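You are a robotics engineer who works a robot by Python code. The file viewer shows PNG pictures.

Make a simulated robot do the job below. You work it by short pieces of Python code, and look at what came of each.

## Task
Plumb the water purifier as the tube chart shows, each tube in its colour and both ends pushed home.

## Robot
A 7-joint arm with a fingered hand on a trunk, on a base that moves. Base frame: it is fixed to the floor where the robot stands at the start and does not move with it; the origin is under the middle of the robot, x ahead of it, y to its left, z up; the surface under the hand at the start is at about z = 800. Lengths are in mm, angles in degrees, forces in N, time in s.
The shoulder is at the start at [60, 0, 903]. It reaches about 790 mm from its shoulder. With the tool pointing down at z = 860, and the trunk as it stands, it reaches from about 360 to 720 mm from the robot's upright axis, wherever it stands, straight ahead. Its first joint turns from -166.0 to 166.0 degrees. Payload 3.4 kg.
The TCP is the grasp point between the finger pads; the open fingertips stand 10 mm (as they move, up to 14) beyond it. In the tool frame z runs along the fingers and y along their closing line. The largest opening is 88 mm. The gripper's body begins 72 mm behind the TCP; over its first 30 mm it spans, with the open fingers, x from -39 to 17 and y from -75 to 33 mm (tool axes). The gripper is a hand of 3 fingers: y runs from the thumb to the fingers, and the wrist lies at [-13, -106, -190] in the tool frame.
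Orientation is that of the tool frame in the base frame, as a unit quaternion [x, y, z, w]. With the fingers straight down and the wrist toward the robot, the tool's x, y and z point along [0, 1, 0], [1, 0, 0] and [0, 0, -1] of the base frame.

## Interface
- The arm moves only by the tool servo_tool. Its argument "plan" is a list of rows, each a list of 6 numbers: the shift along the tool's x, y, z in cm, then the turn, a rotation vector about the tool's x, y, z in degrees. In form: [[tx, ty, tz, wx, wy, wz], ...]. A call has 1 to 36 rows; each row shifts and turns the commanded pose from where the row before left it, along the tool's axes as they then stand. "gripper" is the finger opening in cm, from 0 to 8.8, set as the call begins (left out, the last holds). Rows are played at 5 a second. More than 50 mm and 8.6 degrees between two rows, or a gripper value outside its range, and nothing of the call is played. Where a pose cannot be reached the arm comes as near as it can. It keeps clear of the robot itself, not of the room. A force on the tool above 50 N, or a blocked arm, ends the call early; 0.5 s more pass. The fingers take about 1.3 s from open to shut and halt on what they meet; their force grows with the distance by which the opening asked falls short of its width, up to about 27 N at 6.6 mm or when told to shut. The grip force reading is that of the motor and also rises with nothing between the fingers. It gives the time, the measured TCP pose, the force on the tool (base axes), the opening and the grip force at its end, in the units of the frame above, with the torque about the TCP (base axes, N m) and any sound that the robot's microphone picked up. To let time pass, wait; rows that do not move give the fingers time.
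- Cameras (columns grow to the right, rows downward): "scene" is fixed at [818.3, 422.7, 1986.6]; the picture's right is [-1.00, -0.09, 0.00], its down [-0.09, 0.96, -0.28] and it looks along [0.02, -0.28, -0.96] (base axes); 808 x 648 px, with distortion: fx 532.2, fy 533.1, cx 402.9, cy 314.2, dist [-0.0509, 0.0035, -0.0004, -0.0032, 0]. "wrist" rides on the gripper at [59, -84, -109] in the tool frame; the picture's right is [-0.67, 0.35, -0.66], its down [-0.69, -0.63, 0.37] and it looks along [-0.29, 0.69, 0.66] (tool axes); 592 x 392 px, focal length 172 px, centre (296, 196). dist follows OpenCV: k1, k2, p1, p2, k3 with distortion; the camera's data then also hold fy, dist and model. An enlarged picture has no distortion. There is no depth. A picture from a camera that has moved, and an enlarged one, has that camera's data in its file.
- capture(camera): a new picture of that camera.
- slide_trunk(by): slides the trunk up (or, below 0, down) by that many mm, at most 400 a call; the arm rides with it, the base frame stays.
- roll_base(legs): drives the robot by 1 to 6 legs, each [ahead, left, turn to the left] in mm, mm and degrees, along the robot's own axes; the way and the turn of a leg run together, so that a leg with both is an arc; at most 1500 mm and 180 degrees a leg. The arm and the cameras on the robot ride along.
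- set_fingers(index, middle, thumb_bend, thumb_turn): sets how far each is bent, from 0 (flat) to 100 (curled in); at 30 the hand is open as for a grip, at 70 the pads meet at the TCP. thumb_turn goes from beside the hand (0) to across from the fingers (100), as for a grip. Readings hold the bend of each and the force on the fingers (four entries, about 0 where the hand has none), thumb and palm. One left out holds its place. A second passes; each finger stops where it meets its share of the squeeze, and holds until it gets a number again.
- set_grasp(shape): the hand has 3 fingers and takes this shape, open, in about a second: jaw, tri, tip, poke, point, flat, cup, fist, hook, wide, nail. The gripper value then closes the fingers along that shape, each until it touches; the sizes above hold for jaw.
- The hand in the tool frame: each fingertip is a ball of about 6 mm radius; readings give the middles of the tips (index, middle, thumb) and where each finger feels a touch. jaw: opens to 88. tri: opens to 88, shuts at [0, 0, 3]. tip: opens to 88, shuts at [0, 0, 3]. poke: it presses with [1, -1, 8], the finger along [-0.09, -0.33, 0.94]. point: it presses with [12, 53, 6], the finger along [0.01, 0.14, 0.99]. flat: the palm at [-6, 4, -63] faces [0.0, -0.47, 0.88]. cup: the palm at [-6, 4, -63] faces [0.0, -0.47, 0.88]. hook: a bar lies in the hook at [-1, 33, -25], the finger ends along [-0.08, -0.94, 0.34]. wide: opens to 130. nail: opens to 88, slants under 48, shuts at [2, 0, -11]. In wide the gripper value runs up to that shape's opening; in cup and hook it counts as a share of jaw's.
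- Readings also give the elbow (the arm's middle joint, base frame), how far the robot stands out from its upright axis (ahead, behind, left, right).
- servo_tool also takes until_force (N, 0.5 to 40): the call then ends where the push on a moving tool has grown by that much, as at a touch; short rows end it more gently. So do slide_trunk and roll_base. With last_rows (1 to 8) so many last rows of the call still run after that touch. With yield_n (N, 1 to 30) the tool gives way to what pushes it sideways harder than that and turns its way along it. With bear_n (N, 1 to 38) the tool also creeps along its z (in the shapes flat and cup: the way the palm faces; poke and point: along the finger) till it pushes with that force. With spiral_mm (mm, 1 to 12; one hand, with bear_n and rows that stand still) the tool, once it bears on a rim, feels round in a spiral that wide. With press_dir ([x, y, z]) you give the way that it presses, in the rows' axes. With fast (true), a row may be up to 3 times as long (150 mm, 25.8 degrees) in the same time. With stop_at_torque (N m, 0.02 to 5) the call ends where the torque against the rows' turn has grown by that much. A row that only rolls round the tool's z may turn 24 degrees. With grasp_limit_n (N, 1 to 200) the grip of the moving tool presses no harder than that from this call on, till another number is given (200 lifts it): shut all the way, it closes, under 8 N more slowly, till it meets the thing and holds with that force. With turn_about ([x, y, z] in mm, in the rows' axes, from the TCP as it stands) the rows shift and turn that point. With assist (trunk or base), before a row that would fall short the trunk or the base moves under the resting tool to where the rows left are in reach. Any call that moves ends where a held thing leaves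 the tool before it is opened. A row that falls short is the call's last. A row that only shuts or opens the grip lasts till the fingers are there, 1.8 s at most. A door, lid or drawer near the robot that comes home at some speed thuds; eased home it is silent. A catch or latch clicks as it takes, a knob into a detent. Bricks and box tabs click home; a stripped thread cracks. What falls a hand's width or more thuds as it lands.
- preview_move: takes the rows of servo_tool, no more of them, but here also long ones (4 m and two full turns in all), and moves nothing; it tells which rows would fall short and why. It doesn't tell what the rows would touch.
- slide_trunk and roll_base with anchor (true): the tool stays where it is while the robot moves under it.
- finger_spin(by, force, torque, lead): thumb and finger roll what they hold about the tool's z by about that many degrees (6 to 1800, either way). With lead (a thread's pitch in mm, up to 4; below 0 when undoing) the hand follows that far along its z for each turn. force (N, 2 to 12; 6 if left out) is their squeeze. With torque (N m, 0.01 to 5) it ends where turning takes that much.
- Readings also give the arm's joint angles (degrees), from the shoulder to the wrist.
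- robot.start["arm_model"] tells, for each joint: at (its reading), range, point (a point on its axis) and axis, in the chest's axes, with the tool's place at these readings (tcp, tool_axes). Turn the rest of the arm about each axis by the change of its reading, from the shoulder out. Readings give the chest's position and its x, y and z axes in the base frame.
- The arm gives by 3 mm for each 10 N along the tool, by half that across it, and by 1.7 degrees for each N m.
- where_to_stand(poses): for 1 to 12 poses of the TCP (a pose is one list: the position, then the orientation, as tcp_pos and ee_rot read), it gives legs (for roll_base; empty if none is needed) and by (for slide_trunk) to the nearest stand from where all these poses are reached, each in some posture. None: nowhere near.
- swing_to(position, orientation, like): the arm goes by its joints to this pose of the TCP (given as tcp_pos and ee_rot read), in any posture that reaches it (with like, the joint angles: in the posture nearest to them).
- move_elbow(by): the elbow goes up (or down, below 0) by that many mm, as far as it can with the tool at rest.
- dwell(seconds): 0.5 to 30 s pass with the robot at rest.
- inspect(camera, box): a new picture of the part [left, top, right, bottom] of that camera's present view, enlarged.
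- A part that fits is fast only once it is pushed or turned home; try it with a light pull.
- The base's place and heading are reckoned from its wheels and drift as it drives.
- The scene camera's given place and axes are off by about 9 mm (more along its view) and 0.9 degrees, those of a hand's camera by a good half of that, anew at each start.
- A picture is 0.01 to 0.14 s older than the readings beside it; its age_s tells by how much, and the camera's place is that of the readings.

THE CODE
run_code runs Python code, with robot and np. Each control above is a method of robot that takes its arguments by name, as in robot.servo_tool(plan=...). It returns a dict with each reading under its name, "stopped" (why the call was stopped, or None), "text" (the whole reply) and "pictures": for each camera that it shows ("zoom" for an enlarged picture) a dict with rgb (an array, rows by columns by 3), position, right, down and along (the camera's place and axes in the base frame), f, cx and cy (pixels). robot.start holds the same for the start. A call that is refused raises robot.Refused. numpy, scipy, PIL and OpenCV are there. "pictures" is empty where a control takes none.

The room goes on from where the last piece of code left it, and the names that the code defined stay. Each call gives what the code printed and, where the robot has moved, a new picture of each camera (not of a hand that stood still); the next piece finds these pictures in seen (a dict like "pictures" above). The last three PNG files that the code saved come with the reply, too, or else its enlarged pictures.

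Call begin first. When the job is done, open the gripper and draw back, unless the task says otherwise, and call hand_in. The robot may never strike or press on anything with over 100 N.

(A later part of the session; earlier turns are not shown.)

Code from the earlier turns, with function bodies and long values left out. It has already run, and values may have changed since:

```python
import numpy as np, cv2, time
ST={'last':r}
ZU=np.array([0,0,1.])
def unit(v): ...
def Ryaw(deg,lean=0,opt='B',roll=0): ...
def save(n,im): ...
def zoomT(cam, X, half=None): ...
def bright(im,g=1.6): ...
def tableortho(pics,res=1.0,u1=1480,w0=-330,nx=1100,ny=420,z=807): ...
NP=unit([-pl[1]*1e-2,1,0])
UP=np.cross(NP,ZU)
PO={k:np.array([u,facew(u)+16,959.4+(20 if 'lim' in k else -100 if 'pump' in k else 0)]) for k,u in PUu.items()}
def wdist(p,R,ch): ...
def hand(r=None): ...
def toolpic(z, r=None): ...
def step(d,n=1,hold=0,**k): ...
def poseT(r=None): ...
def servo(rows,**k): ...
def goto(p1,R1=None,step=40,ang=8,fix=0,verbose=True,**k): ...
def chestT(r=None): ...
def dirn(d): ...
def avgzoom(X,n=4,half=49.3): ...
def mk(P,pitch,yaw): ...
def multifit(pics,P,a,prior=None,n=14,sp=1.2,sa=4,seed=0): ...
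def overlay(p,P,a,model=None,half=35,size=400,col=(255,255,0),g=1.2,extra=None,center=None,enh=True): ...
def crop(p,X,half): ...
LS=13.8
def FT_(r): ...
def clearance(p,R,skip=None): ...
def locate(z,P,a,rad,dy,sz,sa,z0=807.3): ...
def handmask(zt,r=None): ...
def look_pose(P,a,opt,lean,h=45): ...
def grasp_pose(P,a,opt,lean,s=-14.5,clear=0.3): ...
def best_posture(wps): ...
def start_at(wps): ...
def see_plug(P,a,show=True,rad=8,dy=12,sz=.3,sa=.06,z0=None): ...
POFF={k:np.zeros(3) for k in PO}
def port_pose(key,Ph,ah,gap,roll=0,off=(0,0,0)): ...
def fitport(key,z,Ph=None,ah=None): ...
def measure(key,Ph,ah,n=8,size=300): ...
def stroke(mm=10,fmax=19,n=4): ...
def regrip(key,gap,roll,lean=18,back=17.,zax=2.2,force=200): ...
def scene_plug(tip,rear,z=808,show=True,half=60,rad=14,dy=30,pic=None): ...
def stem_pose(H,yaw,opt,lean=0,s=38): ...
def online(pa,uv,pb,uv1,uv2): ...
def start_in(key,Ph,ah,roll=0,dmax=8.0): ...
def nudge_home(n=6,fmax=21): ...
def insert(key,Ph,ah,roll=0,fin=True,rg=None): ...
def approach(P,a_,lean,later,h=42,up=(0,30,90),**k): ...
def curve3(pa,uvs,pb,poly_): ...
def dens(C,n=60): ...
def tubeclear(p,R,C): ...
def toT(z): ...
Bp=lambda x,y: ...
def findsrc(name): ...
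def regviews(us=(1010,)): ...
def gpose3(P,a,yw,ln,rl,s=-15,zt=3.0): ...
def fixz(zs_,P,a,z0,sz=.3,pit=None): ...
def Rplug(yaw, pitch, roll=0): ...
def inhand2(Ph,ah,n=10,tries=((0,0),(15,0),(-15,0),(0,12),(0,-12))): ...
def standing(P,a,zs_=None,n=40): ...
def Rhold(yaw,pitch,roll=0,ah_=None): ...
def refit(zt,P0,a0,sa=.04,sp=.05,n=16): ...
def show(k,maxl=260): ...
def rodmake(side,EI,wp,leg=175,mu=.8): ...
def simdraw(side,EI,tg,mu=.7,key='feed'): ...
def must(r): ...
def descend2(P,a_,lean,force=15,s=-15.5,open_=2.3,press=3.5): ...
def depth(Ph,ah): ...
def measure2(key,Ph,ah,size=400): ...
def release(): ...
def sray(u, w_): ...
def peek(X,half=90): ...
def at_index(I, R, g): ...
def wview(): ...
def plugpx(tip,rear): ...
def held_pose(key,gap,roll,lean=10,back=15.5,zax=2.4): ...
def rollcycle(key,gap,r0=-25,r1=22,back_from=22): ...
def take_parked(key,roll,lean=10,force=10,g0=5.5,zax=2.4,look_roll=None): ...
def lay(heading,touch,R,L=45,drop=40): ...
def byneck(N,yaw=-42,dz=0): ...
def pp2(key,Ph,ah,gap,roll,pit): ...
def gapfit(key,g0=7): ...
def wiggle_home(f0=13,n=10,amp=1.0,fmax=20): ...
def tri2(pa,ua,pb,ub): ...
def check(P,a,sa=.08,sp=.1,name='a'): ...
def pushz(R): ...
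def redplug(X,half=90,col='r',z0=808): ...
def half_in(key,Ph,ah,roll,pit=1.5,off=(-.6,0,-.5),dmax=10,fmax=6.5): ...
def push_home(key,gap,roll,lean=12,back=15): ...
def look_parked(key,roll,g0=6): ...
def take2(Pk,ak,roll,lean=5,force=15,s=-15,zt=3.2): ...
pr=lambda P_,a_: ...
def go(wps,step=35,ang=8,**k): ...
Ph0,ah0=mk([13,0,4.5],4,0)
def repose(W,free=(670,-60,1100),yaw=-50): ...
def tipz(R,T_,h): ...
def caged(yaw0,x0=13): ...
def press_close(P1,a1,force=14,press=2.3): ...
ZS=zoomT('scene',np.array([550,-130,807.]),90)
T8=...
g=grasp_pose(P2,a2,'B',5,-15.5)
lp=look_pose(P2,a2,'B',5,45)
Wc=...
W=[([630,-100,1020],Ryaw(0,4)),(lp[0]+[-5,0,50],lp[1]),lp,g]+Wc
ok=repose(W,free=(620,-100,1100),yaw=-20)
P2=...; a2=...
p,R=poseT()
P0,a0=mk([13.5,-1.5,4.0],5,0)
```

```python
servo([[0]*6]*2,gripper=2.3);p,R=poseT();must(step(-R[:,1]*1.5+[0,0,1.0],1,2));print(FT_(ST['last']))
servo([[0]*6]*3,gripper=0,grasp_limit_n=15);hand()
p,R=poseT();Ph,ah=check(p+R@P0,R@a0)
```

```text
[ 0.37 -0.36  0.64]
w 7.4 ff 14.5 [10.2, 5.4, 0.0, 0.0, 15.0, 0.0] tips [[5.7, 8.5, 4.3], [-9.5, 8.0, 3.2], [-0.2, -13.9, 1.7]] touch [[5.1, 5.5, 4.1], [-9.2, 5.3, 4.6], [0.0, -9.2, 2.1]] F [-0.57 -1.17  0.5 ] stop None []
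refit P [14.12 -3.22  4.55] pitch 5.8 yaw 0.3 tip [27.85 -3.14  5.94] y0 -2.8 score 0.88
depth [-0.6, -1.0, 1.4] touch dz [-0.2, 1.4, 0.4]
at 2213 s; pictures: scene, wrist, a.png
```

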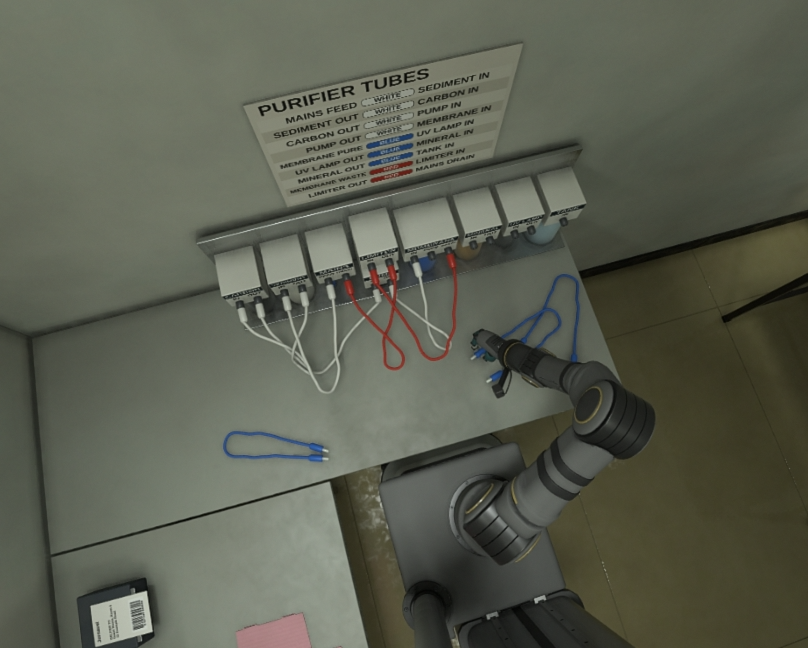

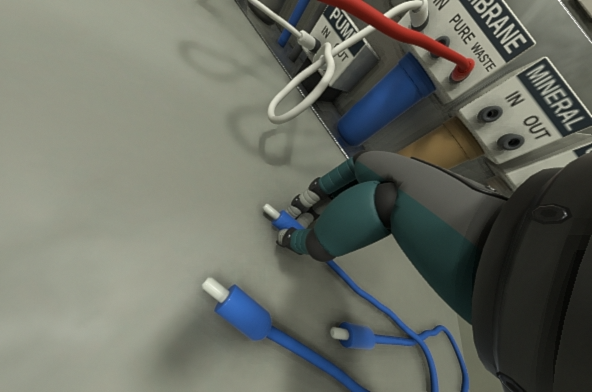

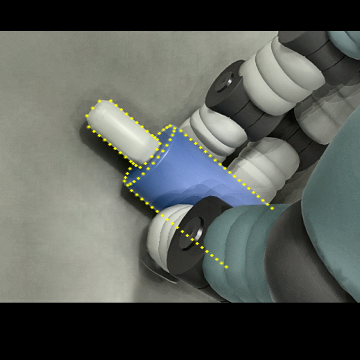

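```python
key='tank';roll=3;p,R=poseT()
W=[(p+[0,0,40],R),([665,-135,890],Ryaw(-5,5)),([635,-195,940],Ryaw(-50,5)),([600,-240,965],Ryaw(-88,5)),port_pose(key,Ph,ah,20,roll,off=(30,0,0)),port_pose(key,Ph,ah,9,roll)]
go(W,step=35);must(goto(*W[-1],verbose=False))
Ph,ah,im=measure2(key,Ph,ah);save('a',im);hand()
```

```text
refit P [14.44 -2.78  4.39] pitch 2.6 yaw 2.0 tip [28.22 -2.28  5.01] y0 -3.0 score 0.86
port [ 0.13  0.42 -0.07] (60, 60) | tip-port u -1.2 gap 7.5 z 1.7 axis [-0.04 -1.    0.06] depth [-0.3, 0.1, 1.9]
w 6.3 ff 15.0 [10.8, 4.8, 0.0, 0.0, 15.5, 0.0] tips [[5.7, 8.5, 4.3], [-9.5, 8.0, 3.2], [1.4, -14.3, 1.9]] touch [[5.1, 4.5, 3.7], [-9.6, 3.7, 3.3], [0.6, -10.4, 3.5]] F [-0.45 -0.04 -1.  ] stop None []
at 2219 s; pictures: scene, wrist, a.png
```

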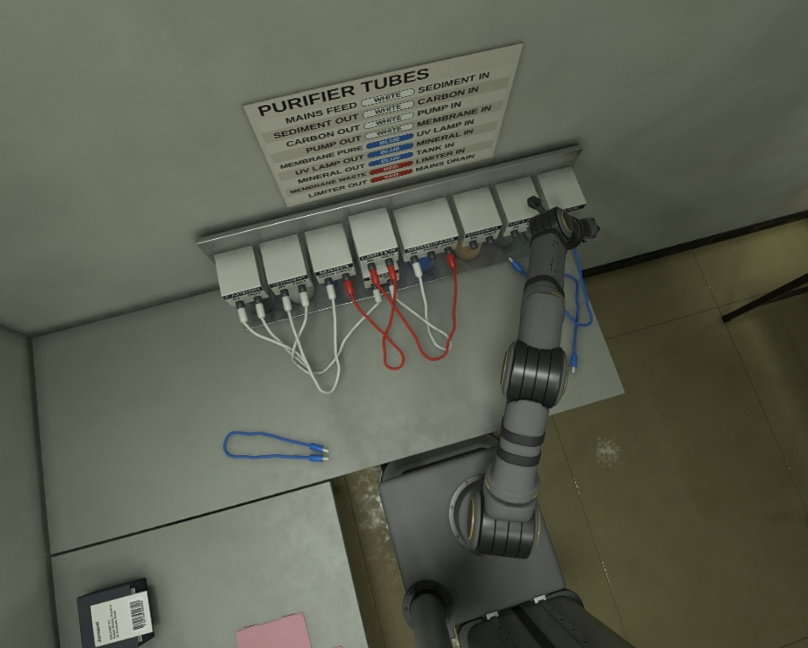

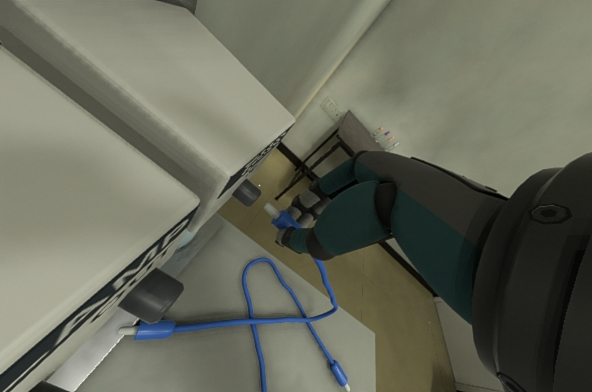

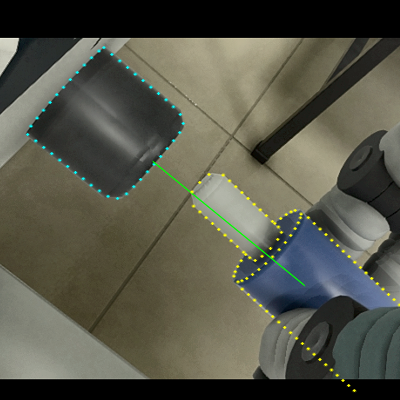

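```python
d,f=half_in(key,Ph,ah,roll,pit=2,dmax=12,fmax=8);save('b',peek(PO[key]+NP*10,55))
```

```text
0.2:-0(0,0) 2.4:1(0,-1) 4.6:2(-1,-1) 6.8:3(0,-1) 9.0:5(1,-0) 11.2:5(1,0) 13.4:7(0,-1) lat [-0.01 -0.46]
w 6.2 ff 14.4 [10.1, 4.4, 0.1, 0.0, 14.9, 0.0] tips [[5.6, 6.8, 4.5], [-10.4, 7.2, 3.6], [-0.2, -13.3, 2.3]] touch [[4.8, 3.8, 3.8], [-10.2, 4.7, 3.2], [-0.2, -10.1, 1.2]] F [-0.13  6.72 -1.1 ] stop None []
at 2231 s; pictures: scene, wrist, b.png
```

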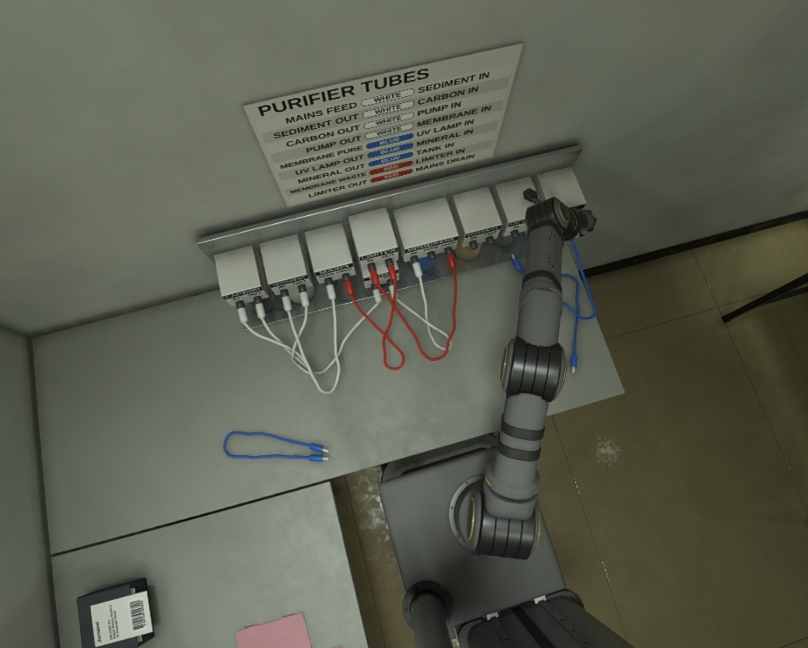

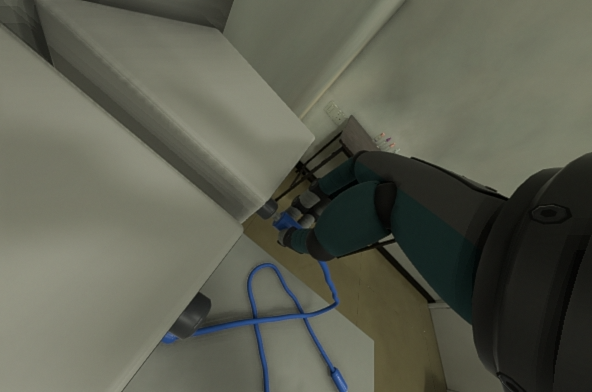

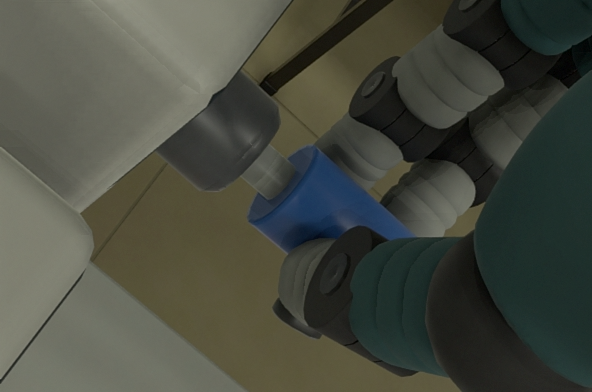

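```python
r=step(-NP*1.5,1,2);print(FT_(r))
ok=push_home(key,6.0,-2)
```

```text
[ 0.5   8.2  -0.36]
w 8.0 ff 25.0 [13.8, 8.4, 0.1, 0.1, 23.9, 0.0] tips [[2.9, 9.4, 3.1], [-8.5, 10.0, 3.3], [0.1, -11.3, 1.9]] touch [[3.0, 7.5, 2.6], [-8.5, 7.0, 3.2], [0.4, -7.4, 1.7]] F [2.62 0.36 0.3 ] stop None []
push [-0.29  6.03 -0.3 ] [] []
   0 [-0.29  7.65 -0.37] [] [  2.3 -10.3  -2.2]
   1 [-0.5  11.63 -0.07] [] [ 7.3 -9.6 -2.2]
   2 [ 1.85 15.18  0.82] [] [ 7.3 -9.6 -2.2]
   3 [ 0.56 14.04  0.84] ['heard: snap'] [ 7.3 -9.6 -2.2]
w 7.7 ff 25.0 [16.3, 9.9, 0.1, 0.0, 25.1, 0.1] tips [[7.3, 8.7, 3.3], [-10.0, 9.7, 4.0], [-2.3, -10.9, 1.7]] touch [[6.3, 5.9, 2.3], [-10.1, 7.3, 2.7], [-2.0, -8.4, 1.9]] F [-0.6   8.52  0.1 ] stop None []
snap True
press/pull [9.6, 11.8, '|', 5.0, 2.6, -0.1, -1.6, -3.9, -5.8, '|', 0.1] FAST []
at 2259 s; pictures: scene, wrist, a.png, b.png
```

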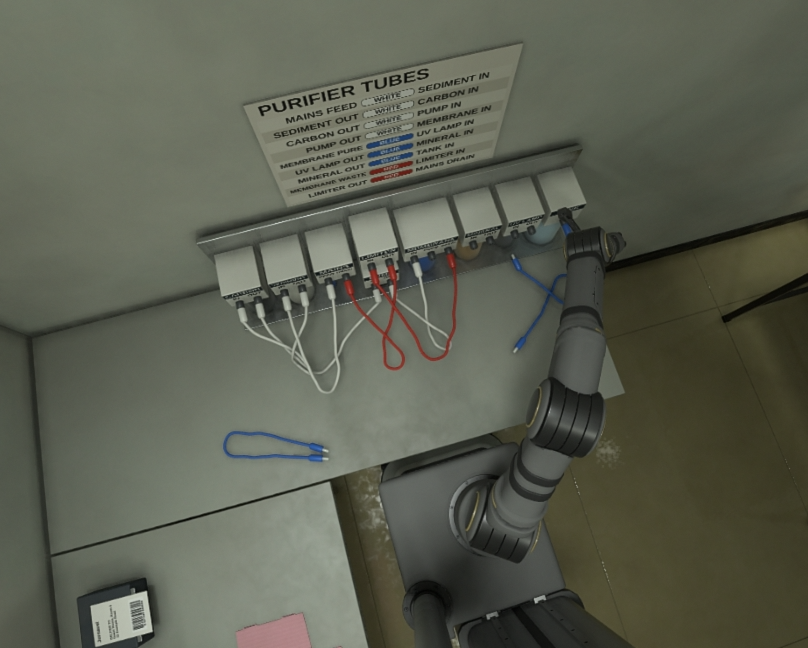

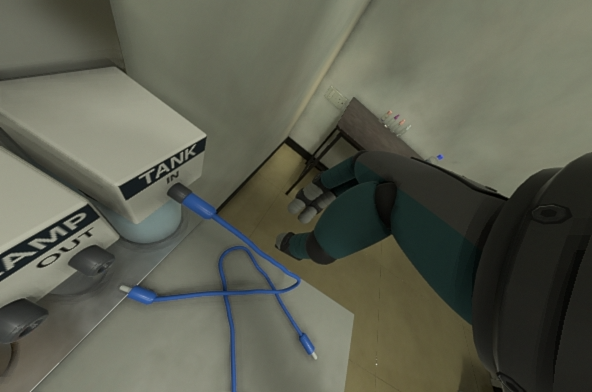

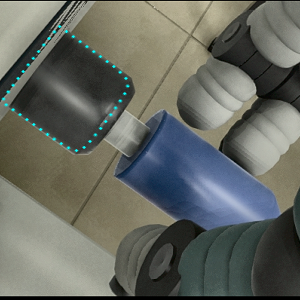

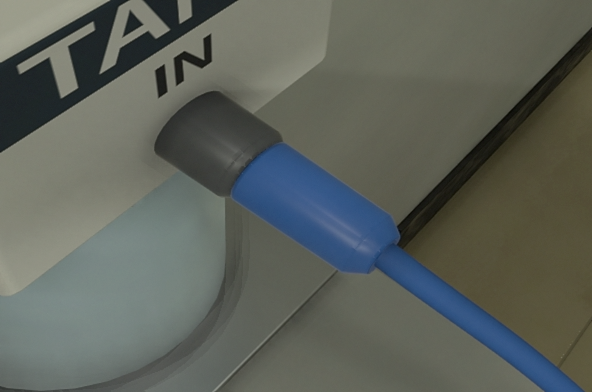

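```python
W=[([500,-190,1030],Ryaw(-60,5)),([525,-225,880],Ryaw(-35,8))]
T7s=np.array([[439,-265,959],[436,-230,948],[428,-190,925],[420,-140,895],[430,-110,875.]])
print([tubeclear(np.array(w[0],float),w[1],T7s) for w in W],[clearance(np.array(w[0],float),w[1])[0] for w in W])
ok=repose(W+[([533,-280,812],Ryaw(-50,6)),([560,-230,900],Ryaw(-70,5)),port_pose('min_out',Ph0,ah0,-12,-5)],free=(600,-100,1100),yaw=-50)
if ok:
    go(W,gripper=2.4)
    zz=zoomT('wrist',np.array([535,-280,808.]),90);save('a',tableortho([zz],res=.3,u1=640,nx=200,w0=-350,ny=170))
```

```text
[(96.5, 0), (39.4, 10)] [(94.9, 'tank', 0), (44.2, 'uv_out', 4)]
at 2261 s; pictures: scene, wrist, a.png
```

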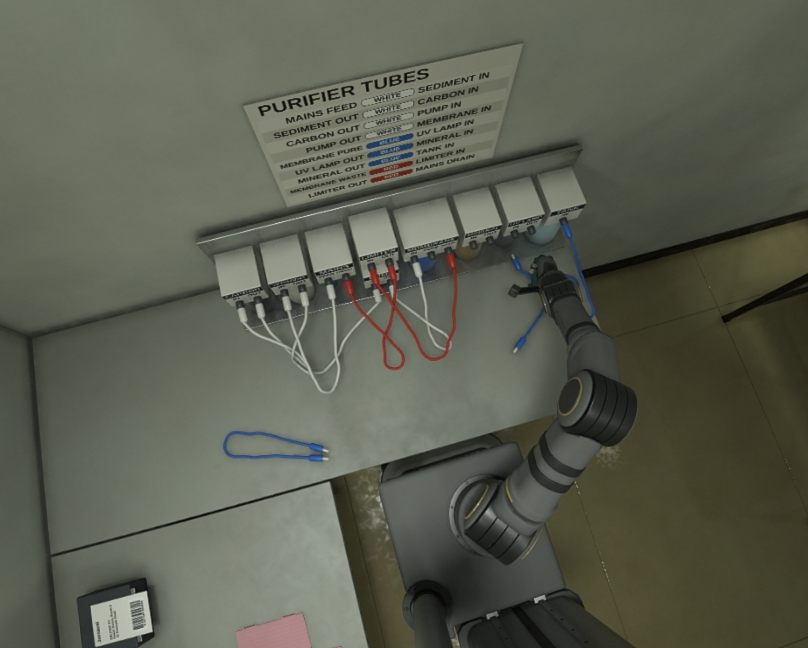

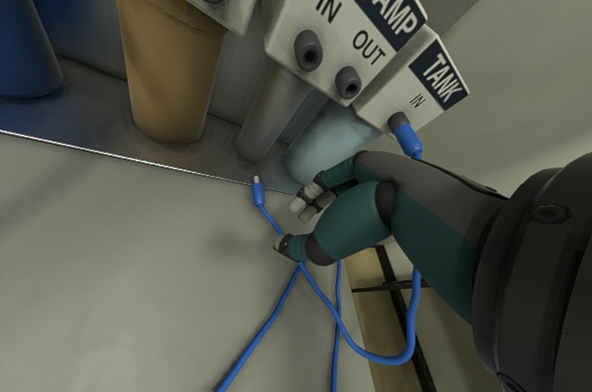

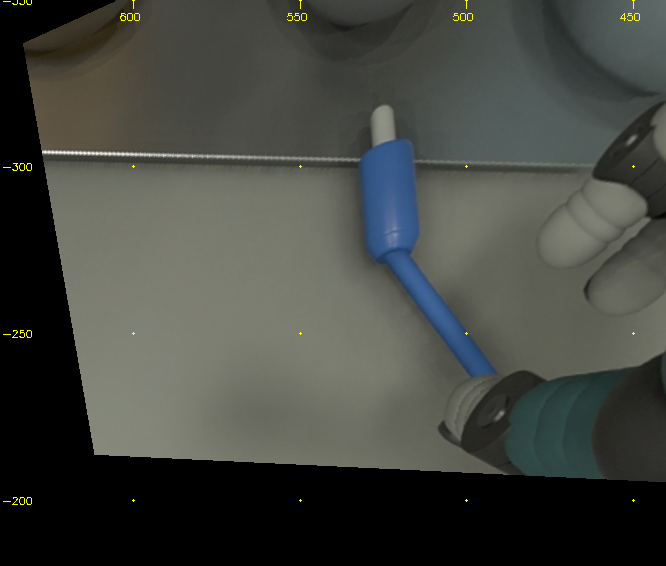

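```python
servo([[0]*6]*3,gripper=4.4);T_=np.array(ST['last']['fingertips']);print(T_)
R=grasp_pose(np.array([530,-280,808.]),dirn(-22),'B',5)[1]
p0=np.array([514,-274,tipz(R,T_,3.8)]);print([(p0+R@t).round() for t in T_],clearance(p0+[0,0,5],R),tubeclear(p0,R,T7s))
go([(p0+[0,10,30],R),(p0+[0,0,18],R)],step=15);r=goto(p0,R,step=4,until_force=3,verbose=False);hand();save('b',peek(np.array([524,-285,808.]),75))
if not r['stopped']:
    go([(p0+[12,1,0],R),(p0+[24,6,0],R)],step=5);servo([[0]*6]*2,gripper=3.2);go([(p0+[27,18,0],R)],step=5);hand()
    save('a',peek(poseT()[0],75))
```

```text
[[  5.1  27.6   3.4]
 [ -8.8  28.1   3.3]
 [  0.2 -28.5   2.1]]
[array([ 509., -302.,  812.]), array([ 496., -297.,  811.]), array([ 525., -248.,  811.])] [(18.4, 'table', 6), (18.9, 'table', 1), (19.6, 'cans', 2)] (40.0, 14)
w 43.1 ff 0.0 [0.0, 0.1, 0.1, 0.0, 0.0, 0.0] tips [[5.1, 27.6, 3.4], [-8.8, 28.1, 3.3], [0.2, -28.5, 2.1]] touch None F [-0.67  0.48 -0.5 ] stop None []
w 31.5 ff 0.0 [0.2, 0.0, 0.1, 0.1, 0.0, 0.0] tips [[4.6, 21.6, 3.1], [-9.2, 22.1, 3.0], [0.3, -22.3, 3.5]] touch None F [ 0.02 -0.76  1.1 ] stop None []
at 2270 s; pictures: scene, wrist, b.png, a.png
```

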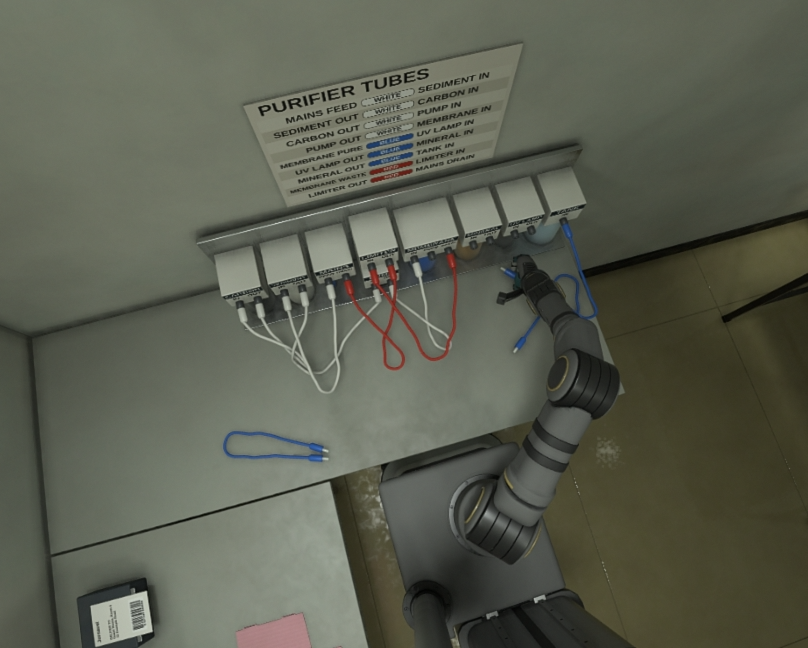

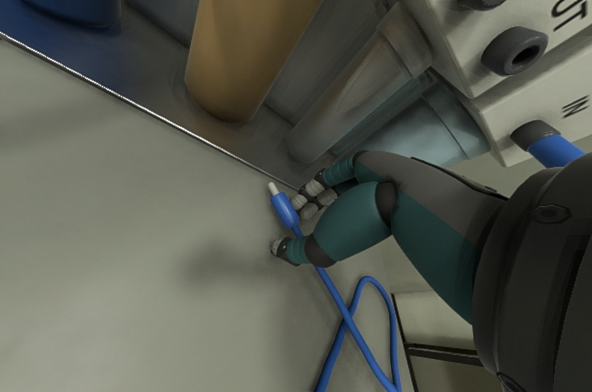

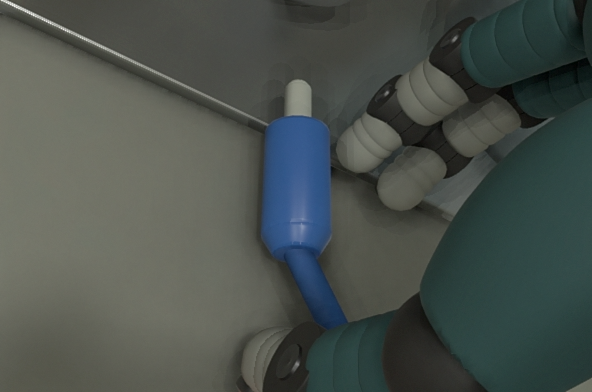

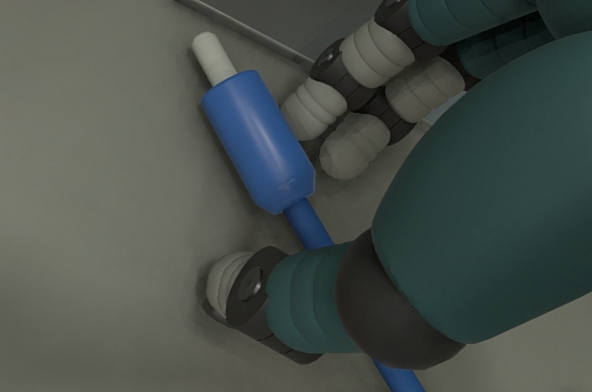

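```python
p,R=poseT();z,c=avgzoom(p+R@[14,6,5],2);z['mask']=handmask(toolpic(dict(z)))['mask']
P1,a1=plugpx((270,183),(295,227));P1,a1,sc,tot=locate(z,P1,a1,5,12,.3,.06,808);yw=np.degrees(np.arctan2(a1[1],a1[0]));print(P1,yw,sc,R.T@(P1-p))
if sc>.6:
    y2=(yw-22)/2;Pc=P1-a1*15+dirn(y2+90)*5
    g=grasp_pose(Pc+dirn(y2)*15,dirn(y2),'B',4,-15.5);print(g[0],clearance(g[0]+[0,0,8],g[1]))
    go([(g[0]+[0,0,2.5]+dirn(y2+90)*3,g[1])],step=4,ang=4);go([(g[0]+[0,0,2.5],g[1])],gripper=2.2);servo([[0]*6]*2);hand()
    P1,a1,sc,z=caged(y2-3)
```

```text
[ 555.88 -279.99  807.82] -53.34565925268159 0.8393789087408988 [22.34 16.26  8.96]
[ 551.08 -264.73  810.97] [(18.3, 'table', 6), (18.9, 'table', 1), (19.8, 'table', 0)]
w 22.2 ff 0.0 [0.0, 0.0, 0.1, 0.0, 0.0, 0.1] tips [[4.8, 17.2, 3.1], [-8.9, 16.8, 2.7], [0.1, -17.5, 1.6]] touch None F [ 0.22  0.02 -0.4 ] stop None []
[ 561.29 -278.64  807.63] yaw -49.2 score 0.85 in hand [15.84  4.62  7.08] neck [ 541.18 -255.31  811.15]
at 2273 s; pictures: scene, wrist, a.png, b.png
```

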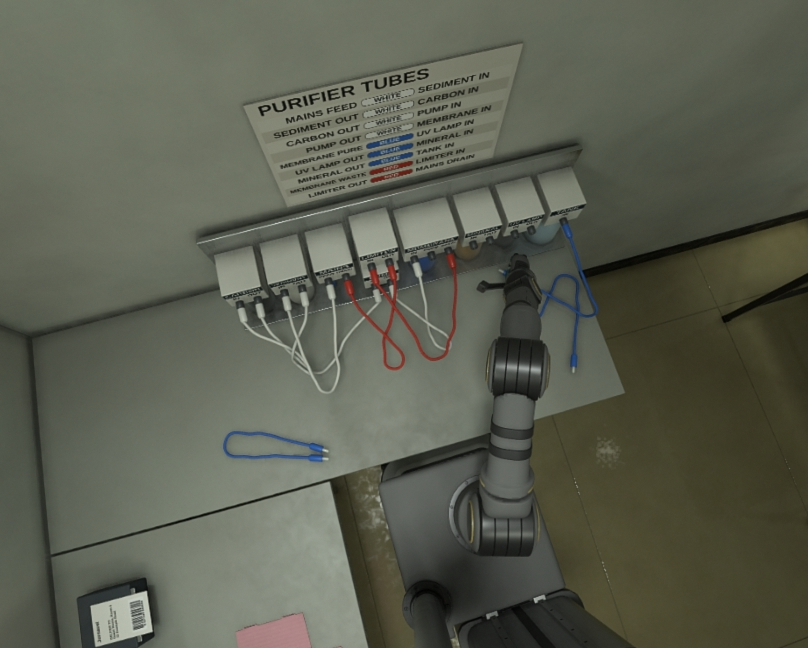

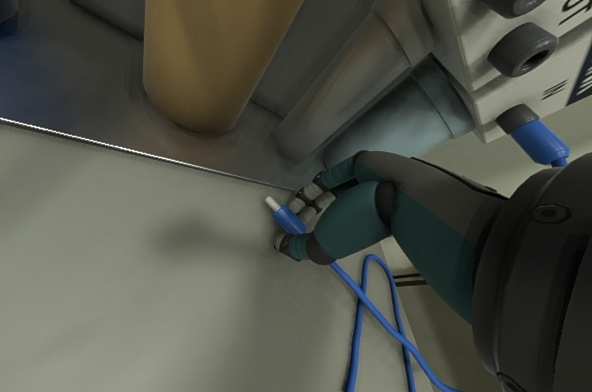

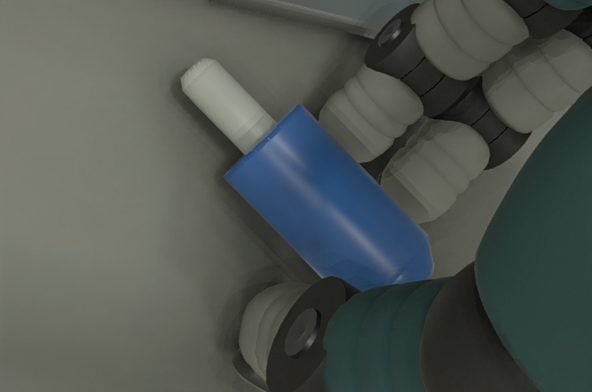

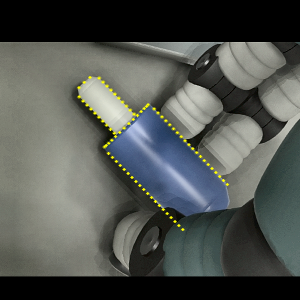

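```python
p,R=poseT();must(step(unit([R[0,0],R[1,0],0])*2,1,1))
Ph,ah=press_close(P1,a1)
```

```text
[0.26 0.12 3.6 ] [0.0, 0.0, 0.0, 0.0, 3.5, 0.0]
w 10.7 ff 14.2 [8.5, 4.7, 0.0, 0.0, 14.7, 0.0] tips [[4.4, 12.2, 3.6], [-9.0, 11.0, 2.9], [0.2, -9.8, 1.9]] touch [[6.1, 9.3, 3.7], [-9.8, 7.1, 2.1], [0.3, -7.7, 2.5]] F [0.87 0.84 2.  ] stop None []
refit P [14.02  1.69  4.35] pitch 10.1 yaw 4.4 tip [27.56  2.75  6.78] y0 1.0 score 0.90
depth [-1.0, -2.7, -0.0] touch dz [0.1, -0.8, 0.6]
at 2278 s; pictures: scene, wrist, a.png
```

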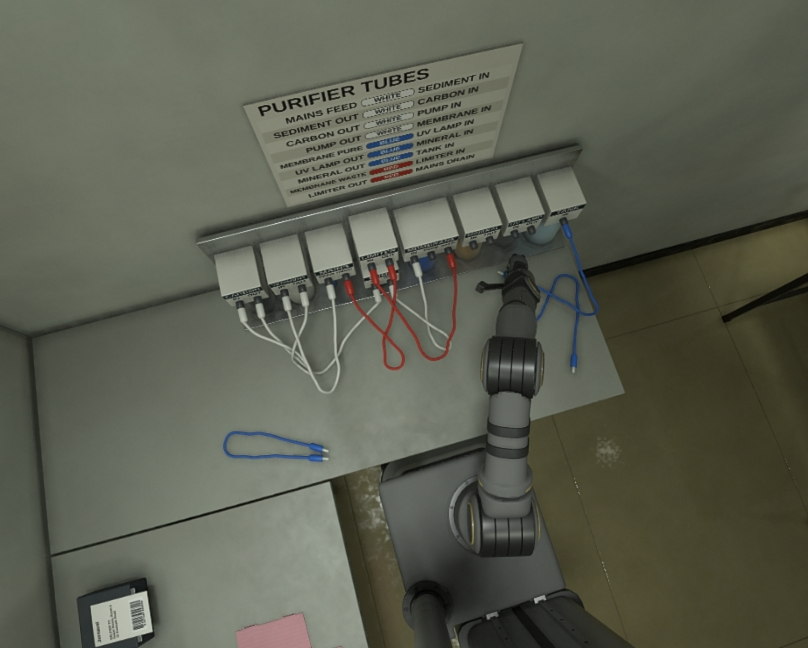

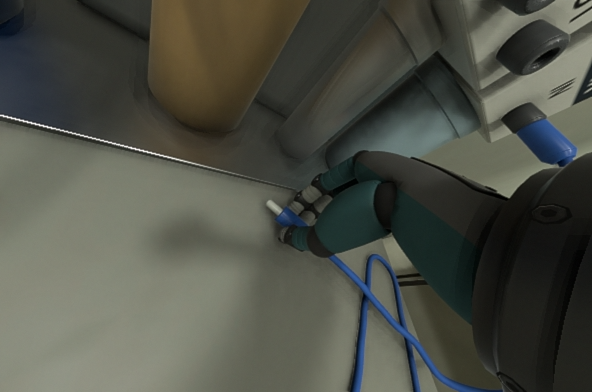

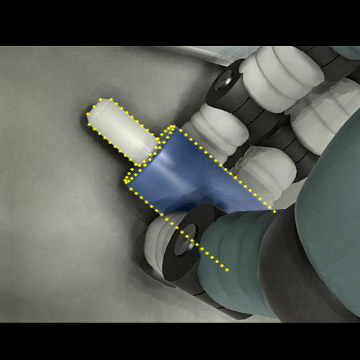

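```python
key='min_out';roll=-5;p,R=poseT()
W=[(p+[3,28,45],R),([585,-222,940],Ryaw(-65,6)),port_pose(key,Ph,ah,25,roll),port_pose(key,Ph,ah,8,roll)]
print([(clearance(np.array(w[0],float),w[1])[0],tubeclear(np.array(w[0],float),w[1],T8)[0]) for w in W])
go(W,step=30);must(goto(*W[-1],verbose=False))
Ph,ah,im=measure2(key,Ph,ah);save('a',im);hand()
```

```text
[((41.8, 'uv_in', 9), 43.7), ((52.4, 'uv_in', 2), 88.8), ((41.8, 'min_out', 0), 64.0), ((25.5, 'min_out', 0), 60.3)]
refit P [13.34  2.61  5.85] pitch 15.4 yaw 5.8 tip [26.57  4.01  9.52] y0 0.8 score 0.85
port [ 0.35 -1.05 -0.16] (51, 56) | tip-port u -1.6 gap 9.4 z -3.4 axis [-0.03 -1.   -0.09] depth [0.3, -3.1, 0.8]
w 10.8 ff 13.7 [8.7, 4.9, 0.0, 0.0, 13.2, 0.1] tips [[4.2, 11.6, 3.0], [-8.2, 10.8, 3.0], [1.6, -9.8, 1.8]] touch [[4.5, 7.5, 2.5], [-8.2, 6.8, 2.3], [0.7, -7.6, 1.6]] F [-0.21  0.3  -0.9 ] stop None []
at 2282 s; pictures: scene, wrist, a.png
```

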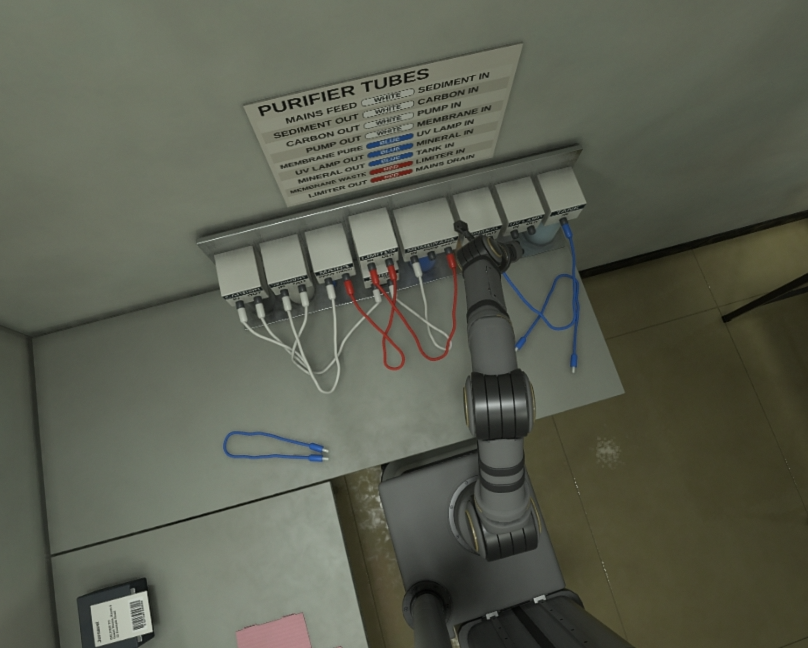

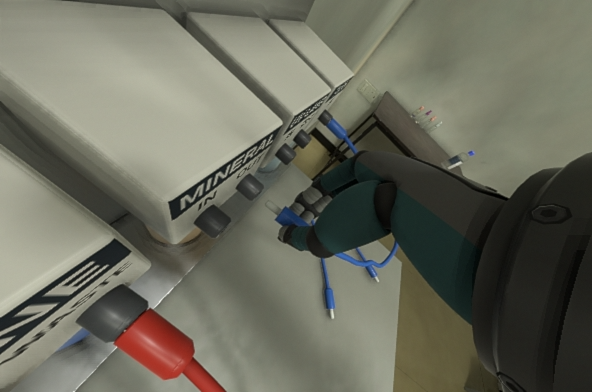

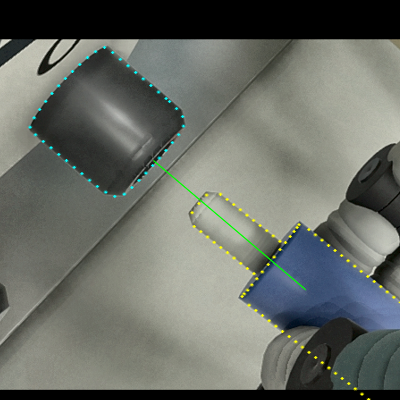

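```python
must(goto(*pp2(key,Ph,ah,4.5,roll,-1),step=4,ang=3,verbose=False))
Ph,ah,im=measure2(key,Ph,ah);save('a',im)
d,f=half_in(key,Ph,ah,roll,pit=-1,off=(-.3,0,-.3),dmax=12,fmax=8);save('b',peek(PO[key]+NP*10,55))
```

```text
refit P [12.84  0.62  5.57] pitch 14.8 yaw -0.2 tip [26.18  0.56  9.1 ] y0 0.2 score 0.79
port [-0.02 -1.48  0.16] (55, 60) | tip-port u 3.7 gap 6.0 z 0.1 axis [ 0.09 -1.   -0.  ] depth [0.3, -3.0, 0.5]
0.2:-0(0,-0) 2.4:2(-1,-1) 4.6:5(-1,-1) 6.8:7(-1,-1) 9.0:8(-0,-2) 11.2:10(-1,-3) lat [-0.8  -1.02]
w 5.9 ff 13.8 [8.4, 0.0, 0.0, 0.1, 10.1, 0.1] tips [[3.5, 8.3, 2.1], [-9.3, 3.7, 0.7], [-1.1, -4.3, 1.0]] touch [[4.3, 7.8, -2.1], None, [-0.1, -3.3, -4.0]] F [-0.42 10.6  -4.3 ] stop None []
at 2293 s; pictures: scene, wrist, a.png, b.png
```

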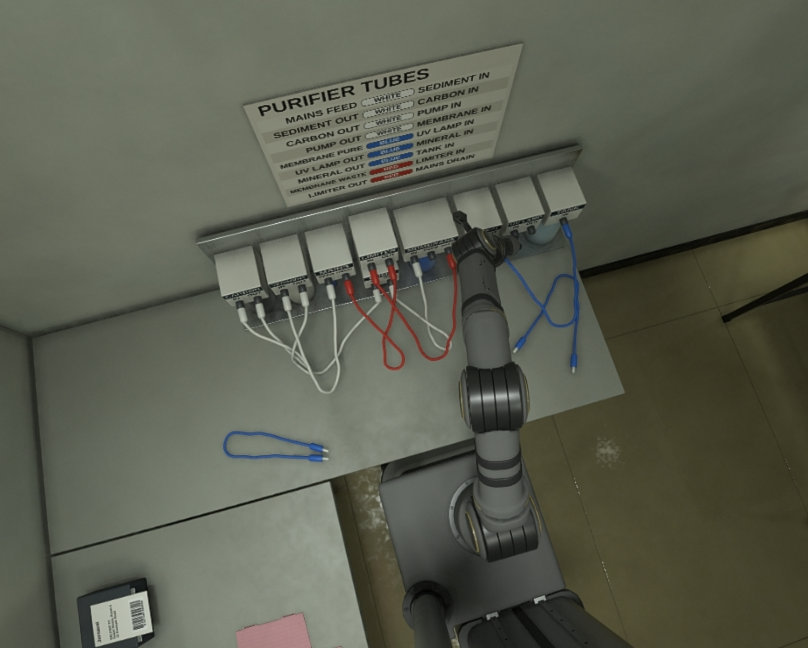

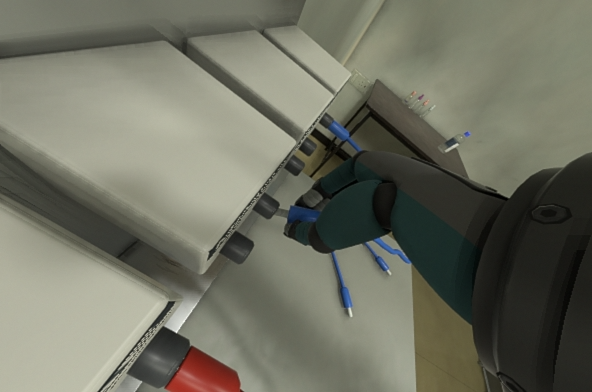

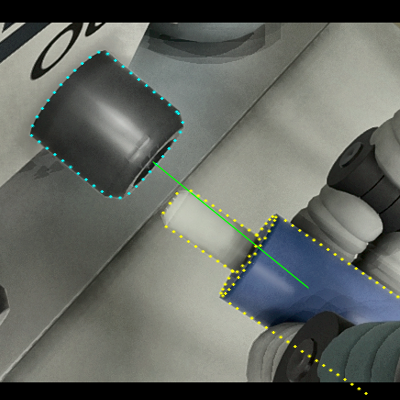

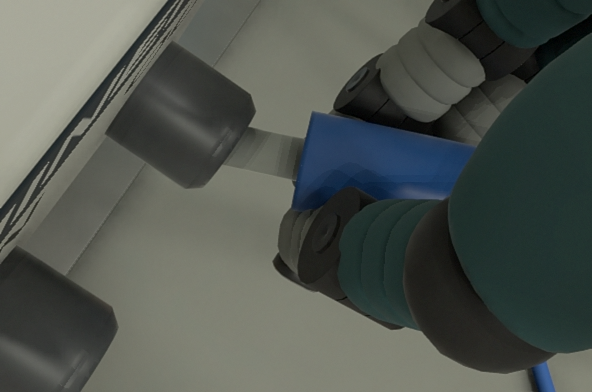

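```python
p,R=poseT();z,c=avgzoom(PO[key]+NP*14,2);z['mask']=handmask(toolpic(dict(z)))['mask'];X=PO[key]+POFF[key]
best=None
for pit,yw in ((25,0),(35,0),(15,15),(25,12),(25,-10)):
    a0=unit(-NP*np.cos(np.radians(pit))-ZU*np.sin(np.radians(pit))+UP*np.sin(np.radians(yw)))
    pr=lambda P_,a_:np.r_[((P_+a_*LS-X)-(-NP*1.5))/[.8,1.5,.8]]
    o=multifit([crop(z,X+NP*14,60)],X-NP*1.5-a0*LS,a0,pr,n=14,sp=1.5,sa=5);print(o[0]+o[1]*LS-X,o[1],round(o[2],2))
    if best is None or o[2]>best[2]:best=o
print('in hand',R.T@(best[0]-p),R.T@best[1]);save('a',overlay(z,best[0],best[1],size=450)[0])
```

```text
[-0.97 -2.18 -1.03] [ 0.11 -0.86 -0.49] 0.55
[-0.97 -2.18 -1.03] [ 0.11 -0.86 -0.49] 0.55
[-0.01 -3.71 -0.73] [ 0.26 -0.92 -0.3 ] 0.59
[-0.96 -2.19 -1.03] [ 0.11 -0.86 -0.49] 0.55
[-0.97 -2.18 -1.03] [ 0.11 -0.86 -0.49] 0.55
in hand [ 9.11  2.39 -0.84] [ 0.81 -0.25  0.53]
at 2293 s; pictures: a.png
```

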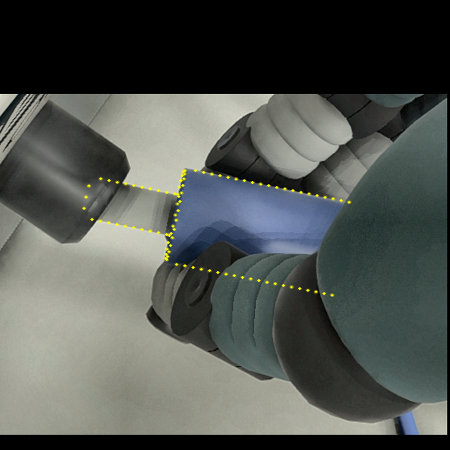

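```python
f=FT_(ST['last'])
for i in range(6):
    r=step(np.array([.6,0,-1.5])+NP*np.clip((f[1]-5)*.3,-.8,1.5),1,1);f=FT_(r);print(f,r['finger forces'],r['fingertips'],r['stopped'])
    if r['stopped']:break
save('a',peek(PO[key]+NP*10,55))
```

```text
[ 0.02  7.69 -1.8 ] [7.9, 0.0, 0.0, 0.1, 9.1, 0.0] [[3.5, 8.3, 2.1], [-9.3, 3.7, 0.7], [-1.1, -4.3, 1.0]] None
[-1.27  4.54 -2.2 ] [7.5, 0.0, 0.0, 0.0, 7.9, 0.0] [[3.0, 7.5, 2.2], [-9.3, 3.7, 0.7], [-0.4, -3.9, 1.3]] None
[-1.55  3.26 -0.2 ] [7.2, 0.0, 0.0, 0.2, 6.9, 0.1] [[3.1, 6.4, 2.1], [-9.1, 2.2, 0.8], [0.1, -3.1, 1.4]] None
[-2.4   4.11 -1.2 ] [2.0, 0.0, 0.0, 0.1, 9.5, 0.1] [[4.0, 4.7, 1.6], [-9.0, 3.0, 2.1], [-1.0, -1.1, 1.2]] None
[-3.39  4.6  -1.5 ] [2.8, 0.0, 0.0, 0.0, 0.0, 0.0] [[4.0, 4.7, 1.6], [-9.0, 3.0, 2.1], [-1.0, -1.1, 1.2]] None
[-4.01  4.08 -1.  ] [3.1, 0.0, 0.1, 0.1, 0.0, 0.0] [[4.0, 4.7, 1.6], [-9.0, 3.0, 2.1], [0.0, -0.8, 1.1]] None
at 2297 s; pictures: scene, wrist, a.png
```

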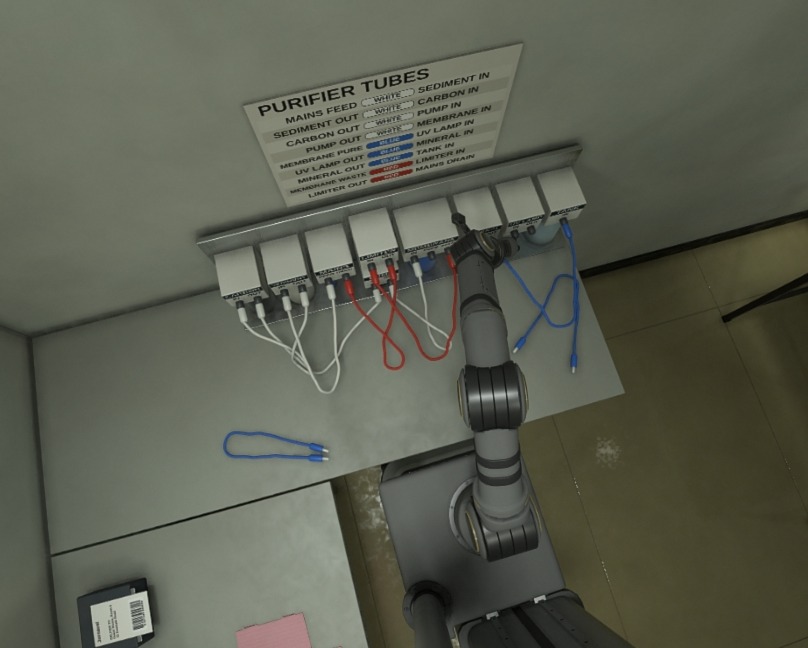

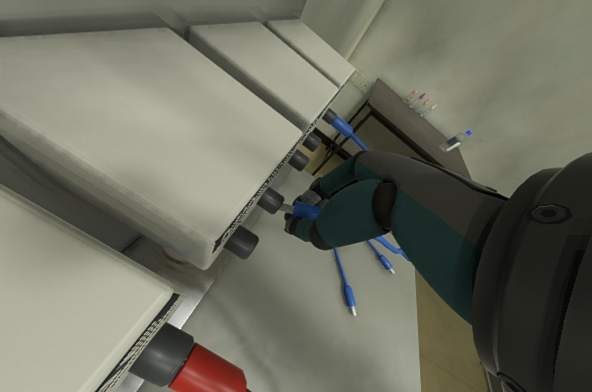

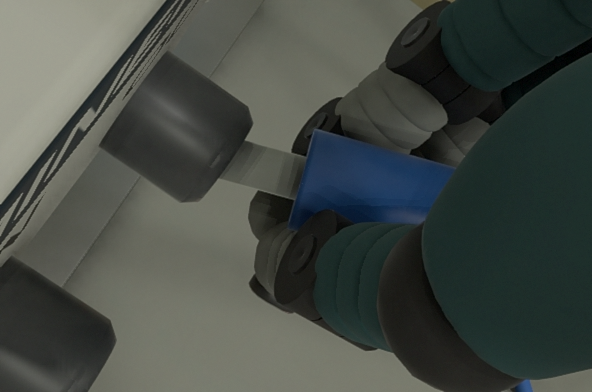

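```python
for i in range(3):
    r=step([-1.0,.7,0],1,1);f=FT_(r);print(f,r['finger forces'],r.get('touch'),r['stopped'])
    if np.linalg.norm(f)<1:break
save('a',peek(PO[key]+NP*10,55));save('b',bright(zoomT('scene',PO[key]+NP*40)['rgb'],1.3))
```

```text
[-3.15  3.54 -1.6 ] [3.0, 0.0, 0.0, 0.0, 0.0, 0.1] [[4.2, 9.7, -10.6], None, None] None
[-0.13  2.19 -1.9 ] [2.7, 0.0, 0.0, 0.1, 0.1, 0.0] [[4.5, 9.6, -11.0], None, None] None
[-1.22  1.85 -1.1 ] [1.4, 0.0, 0.1, 0.1, 3.9, 0.0] [[5.6, 9.9, -10.3], None, [1.2, -1.0, -4.4]] None
at 2299 s; pictures: scene, wrist, a.png, b.png
```

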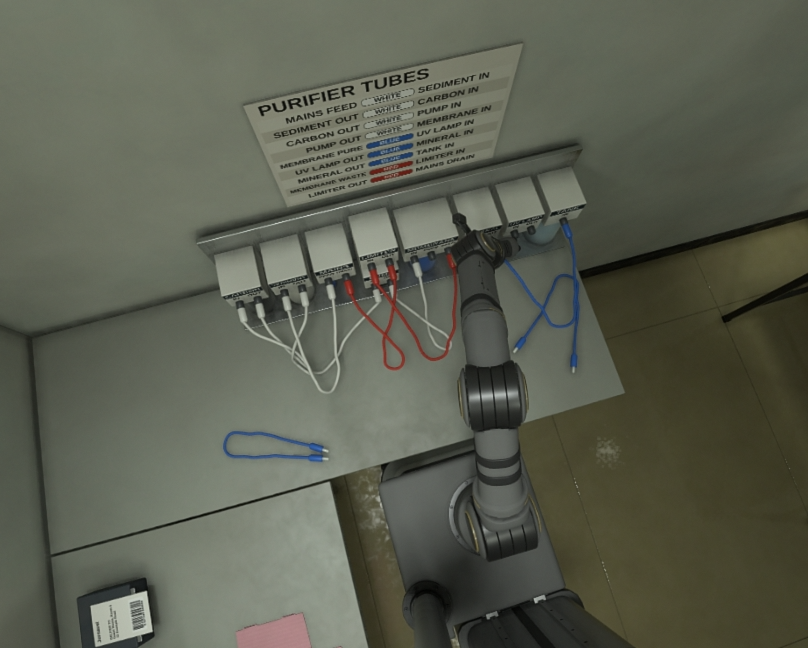

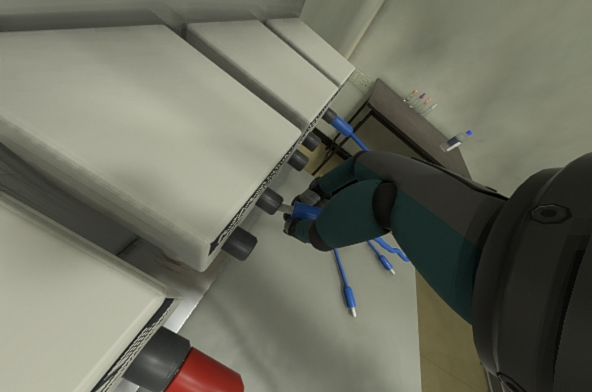

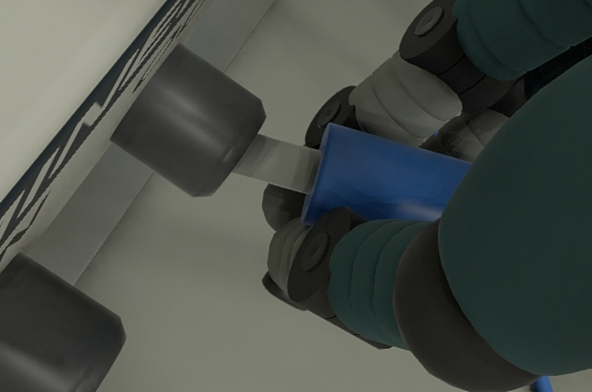

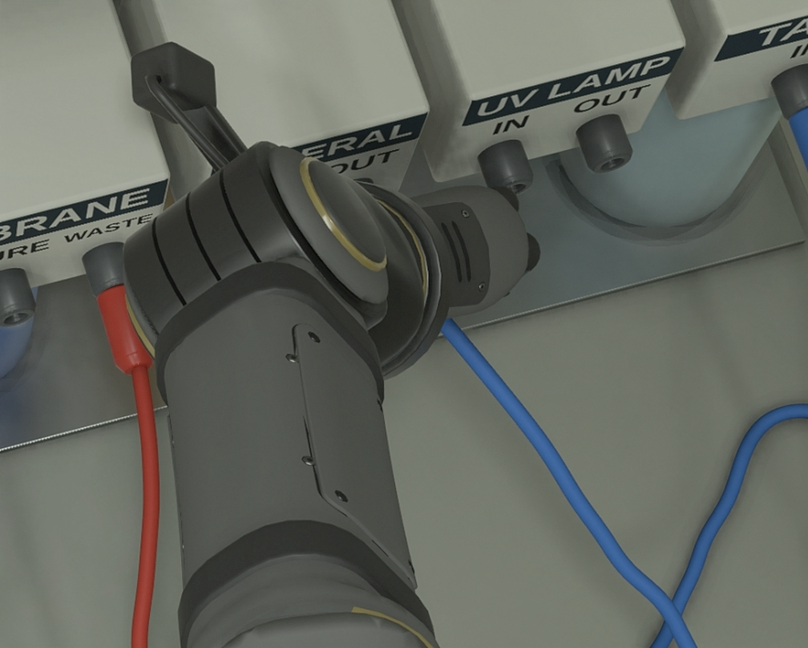

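```python
r=step([0.3,1.2,-3],2,3);f=FT_(r);print(f,r['finger forces'],r.get('touch'),r['stopped'])
save('a',peek(PO[key]+NP*10,55))
```

```text
[-0.61  1.32 -0.67] [1.9, 0.0, 0.0, 0.0, 0.0, 0.0] [[5.9, 10.5, -10.9], None, None] None
at 2300 s; pictures: scene, wrist, a.png
```

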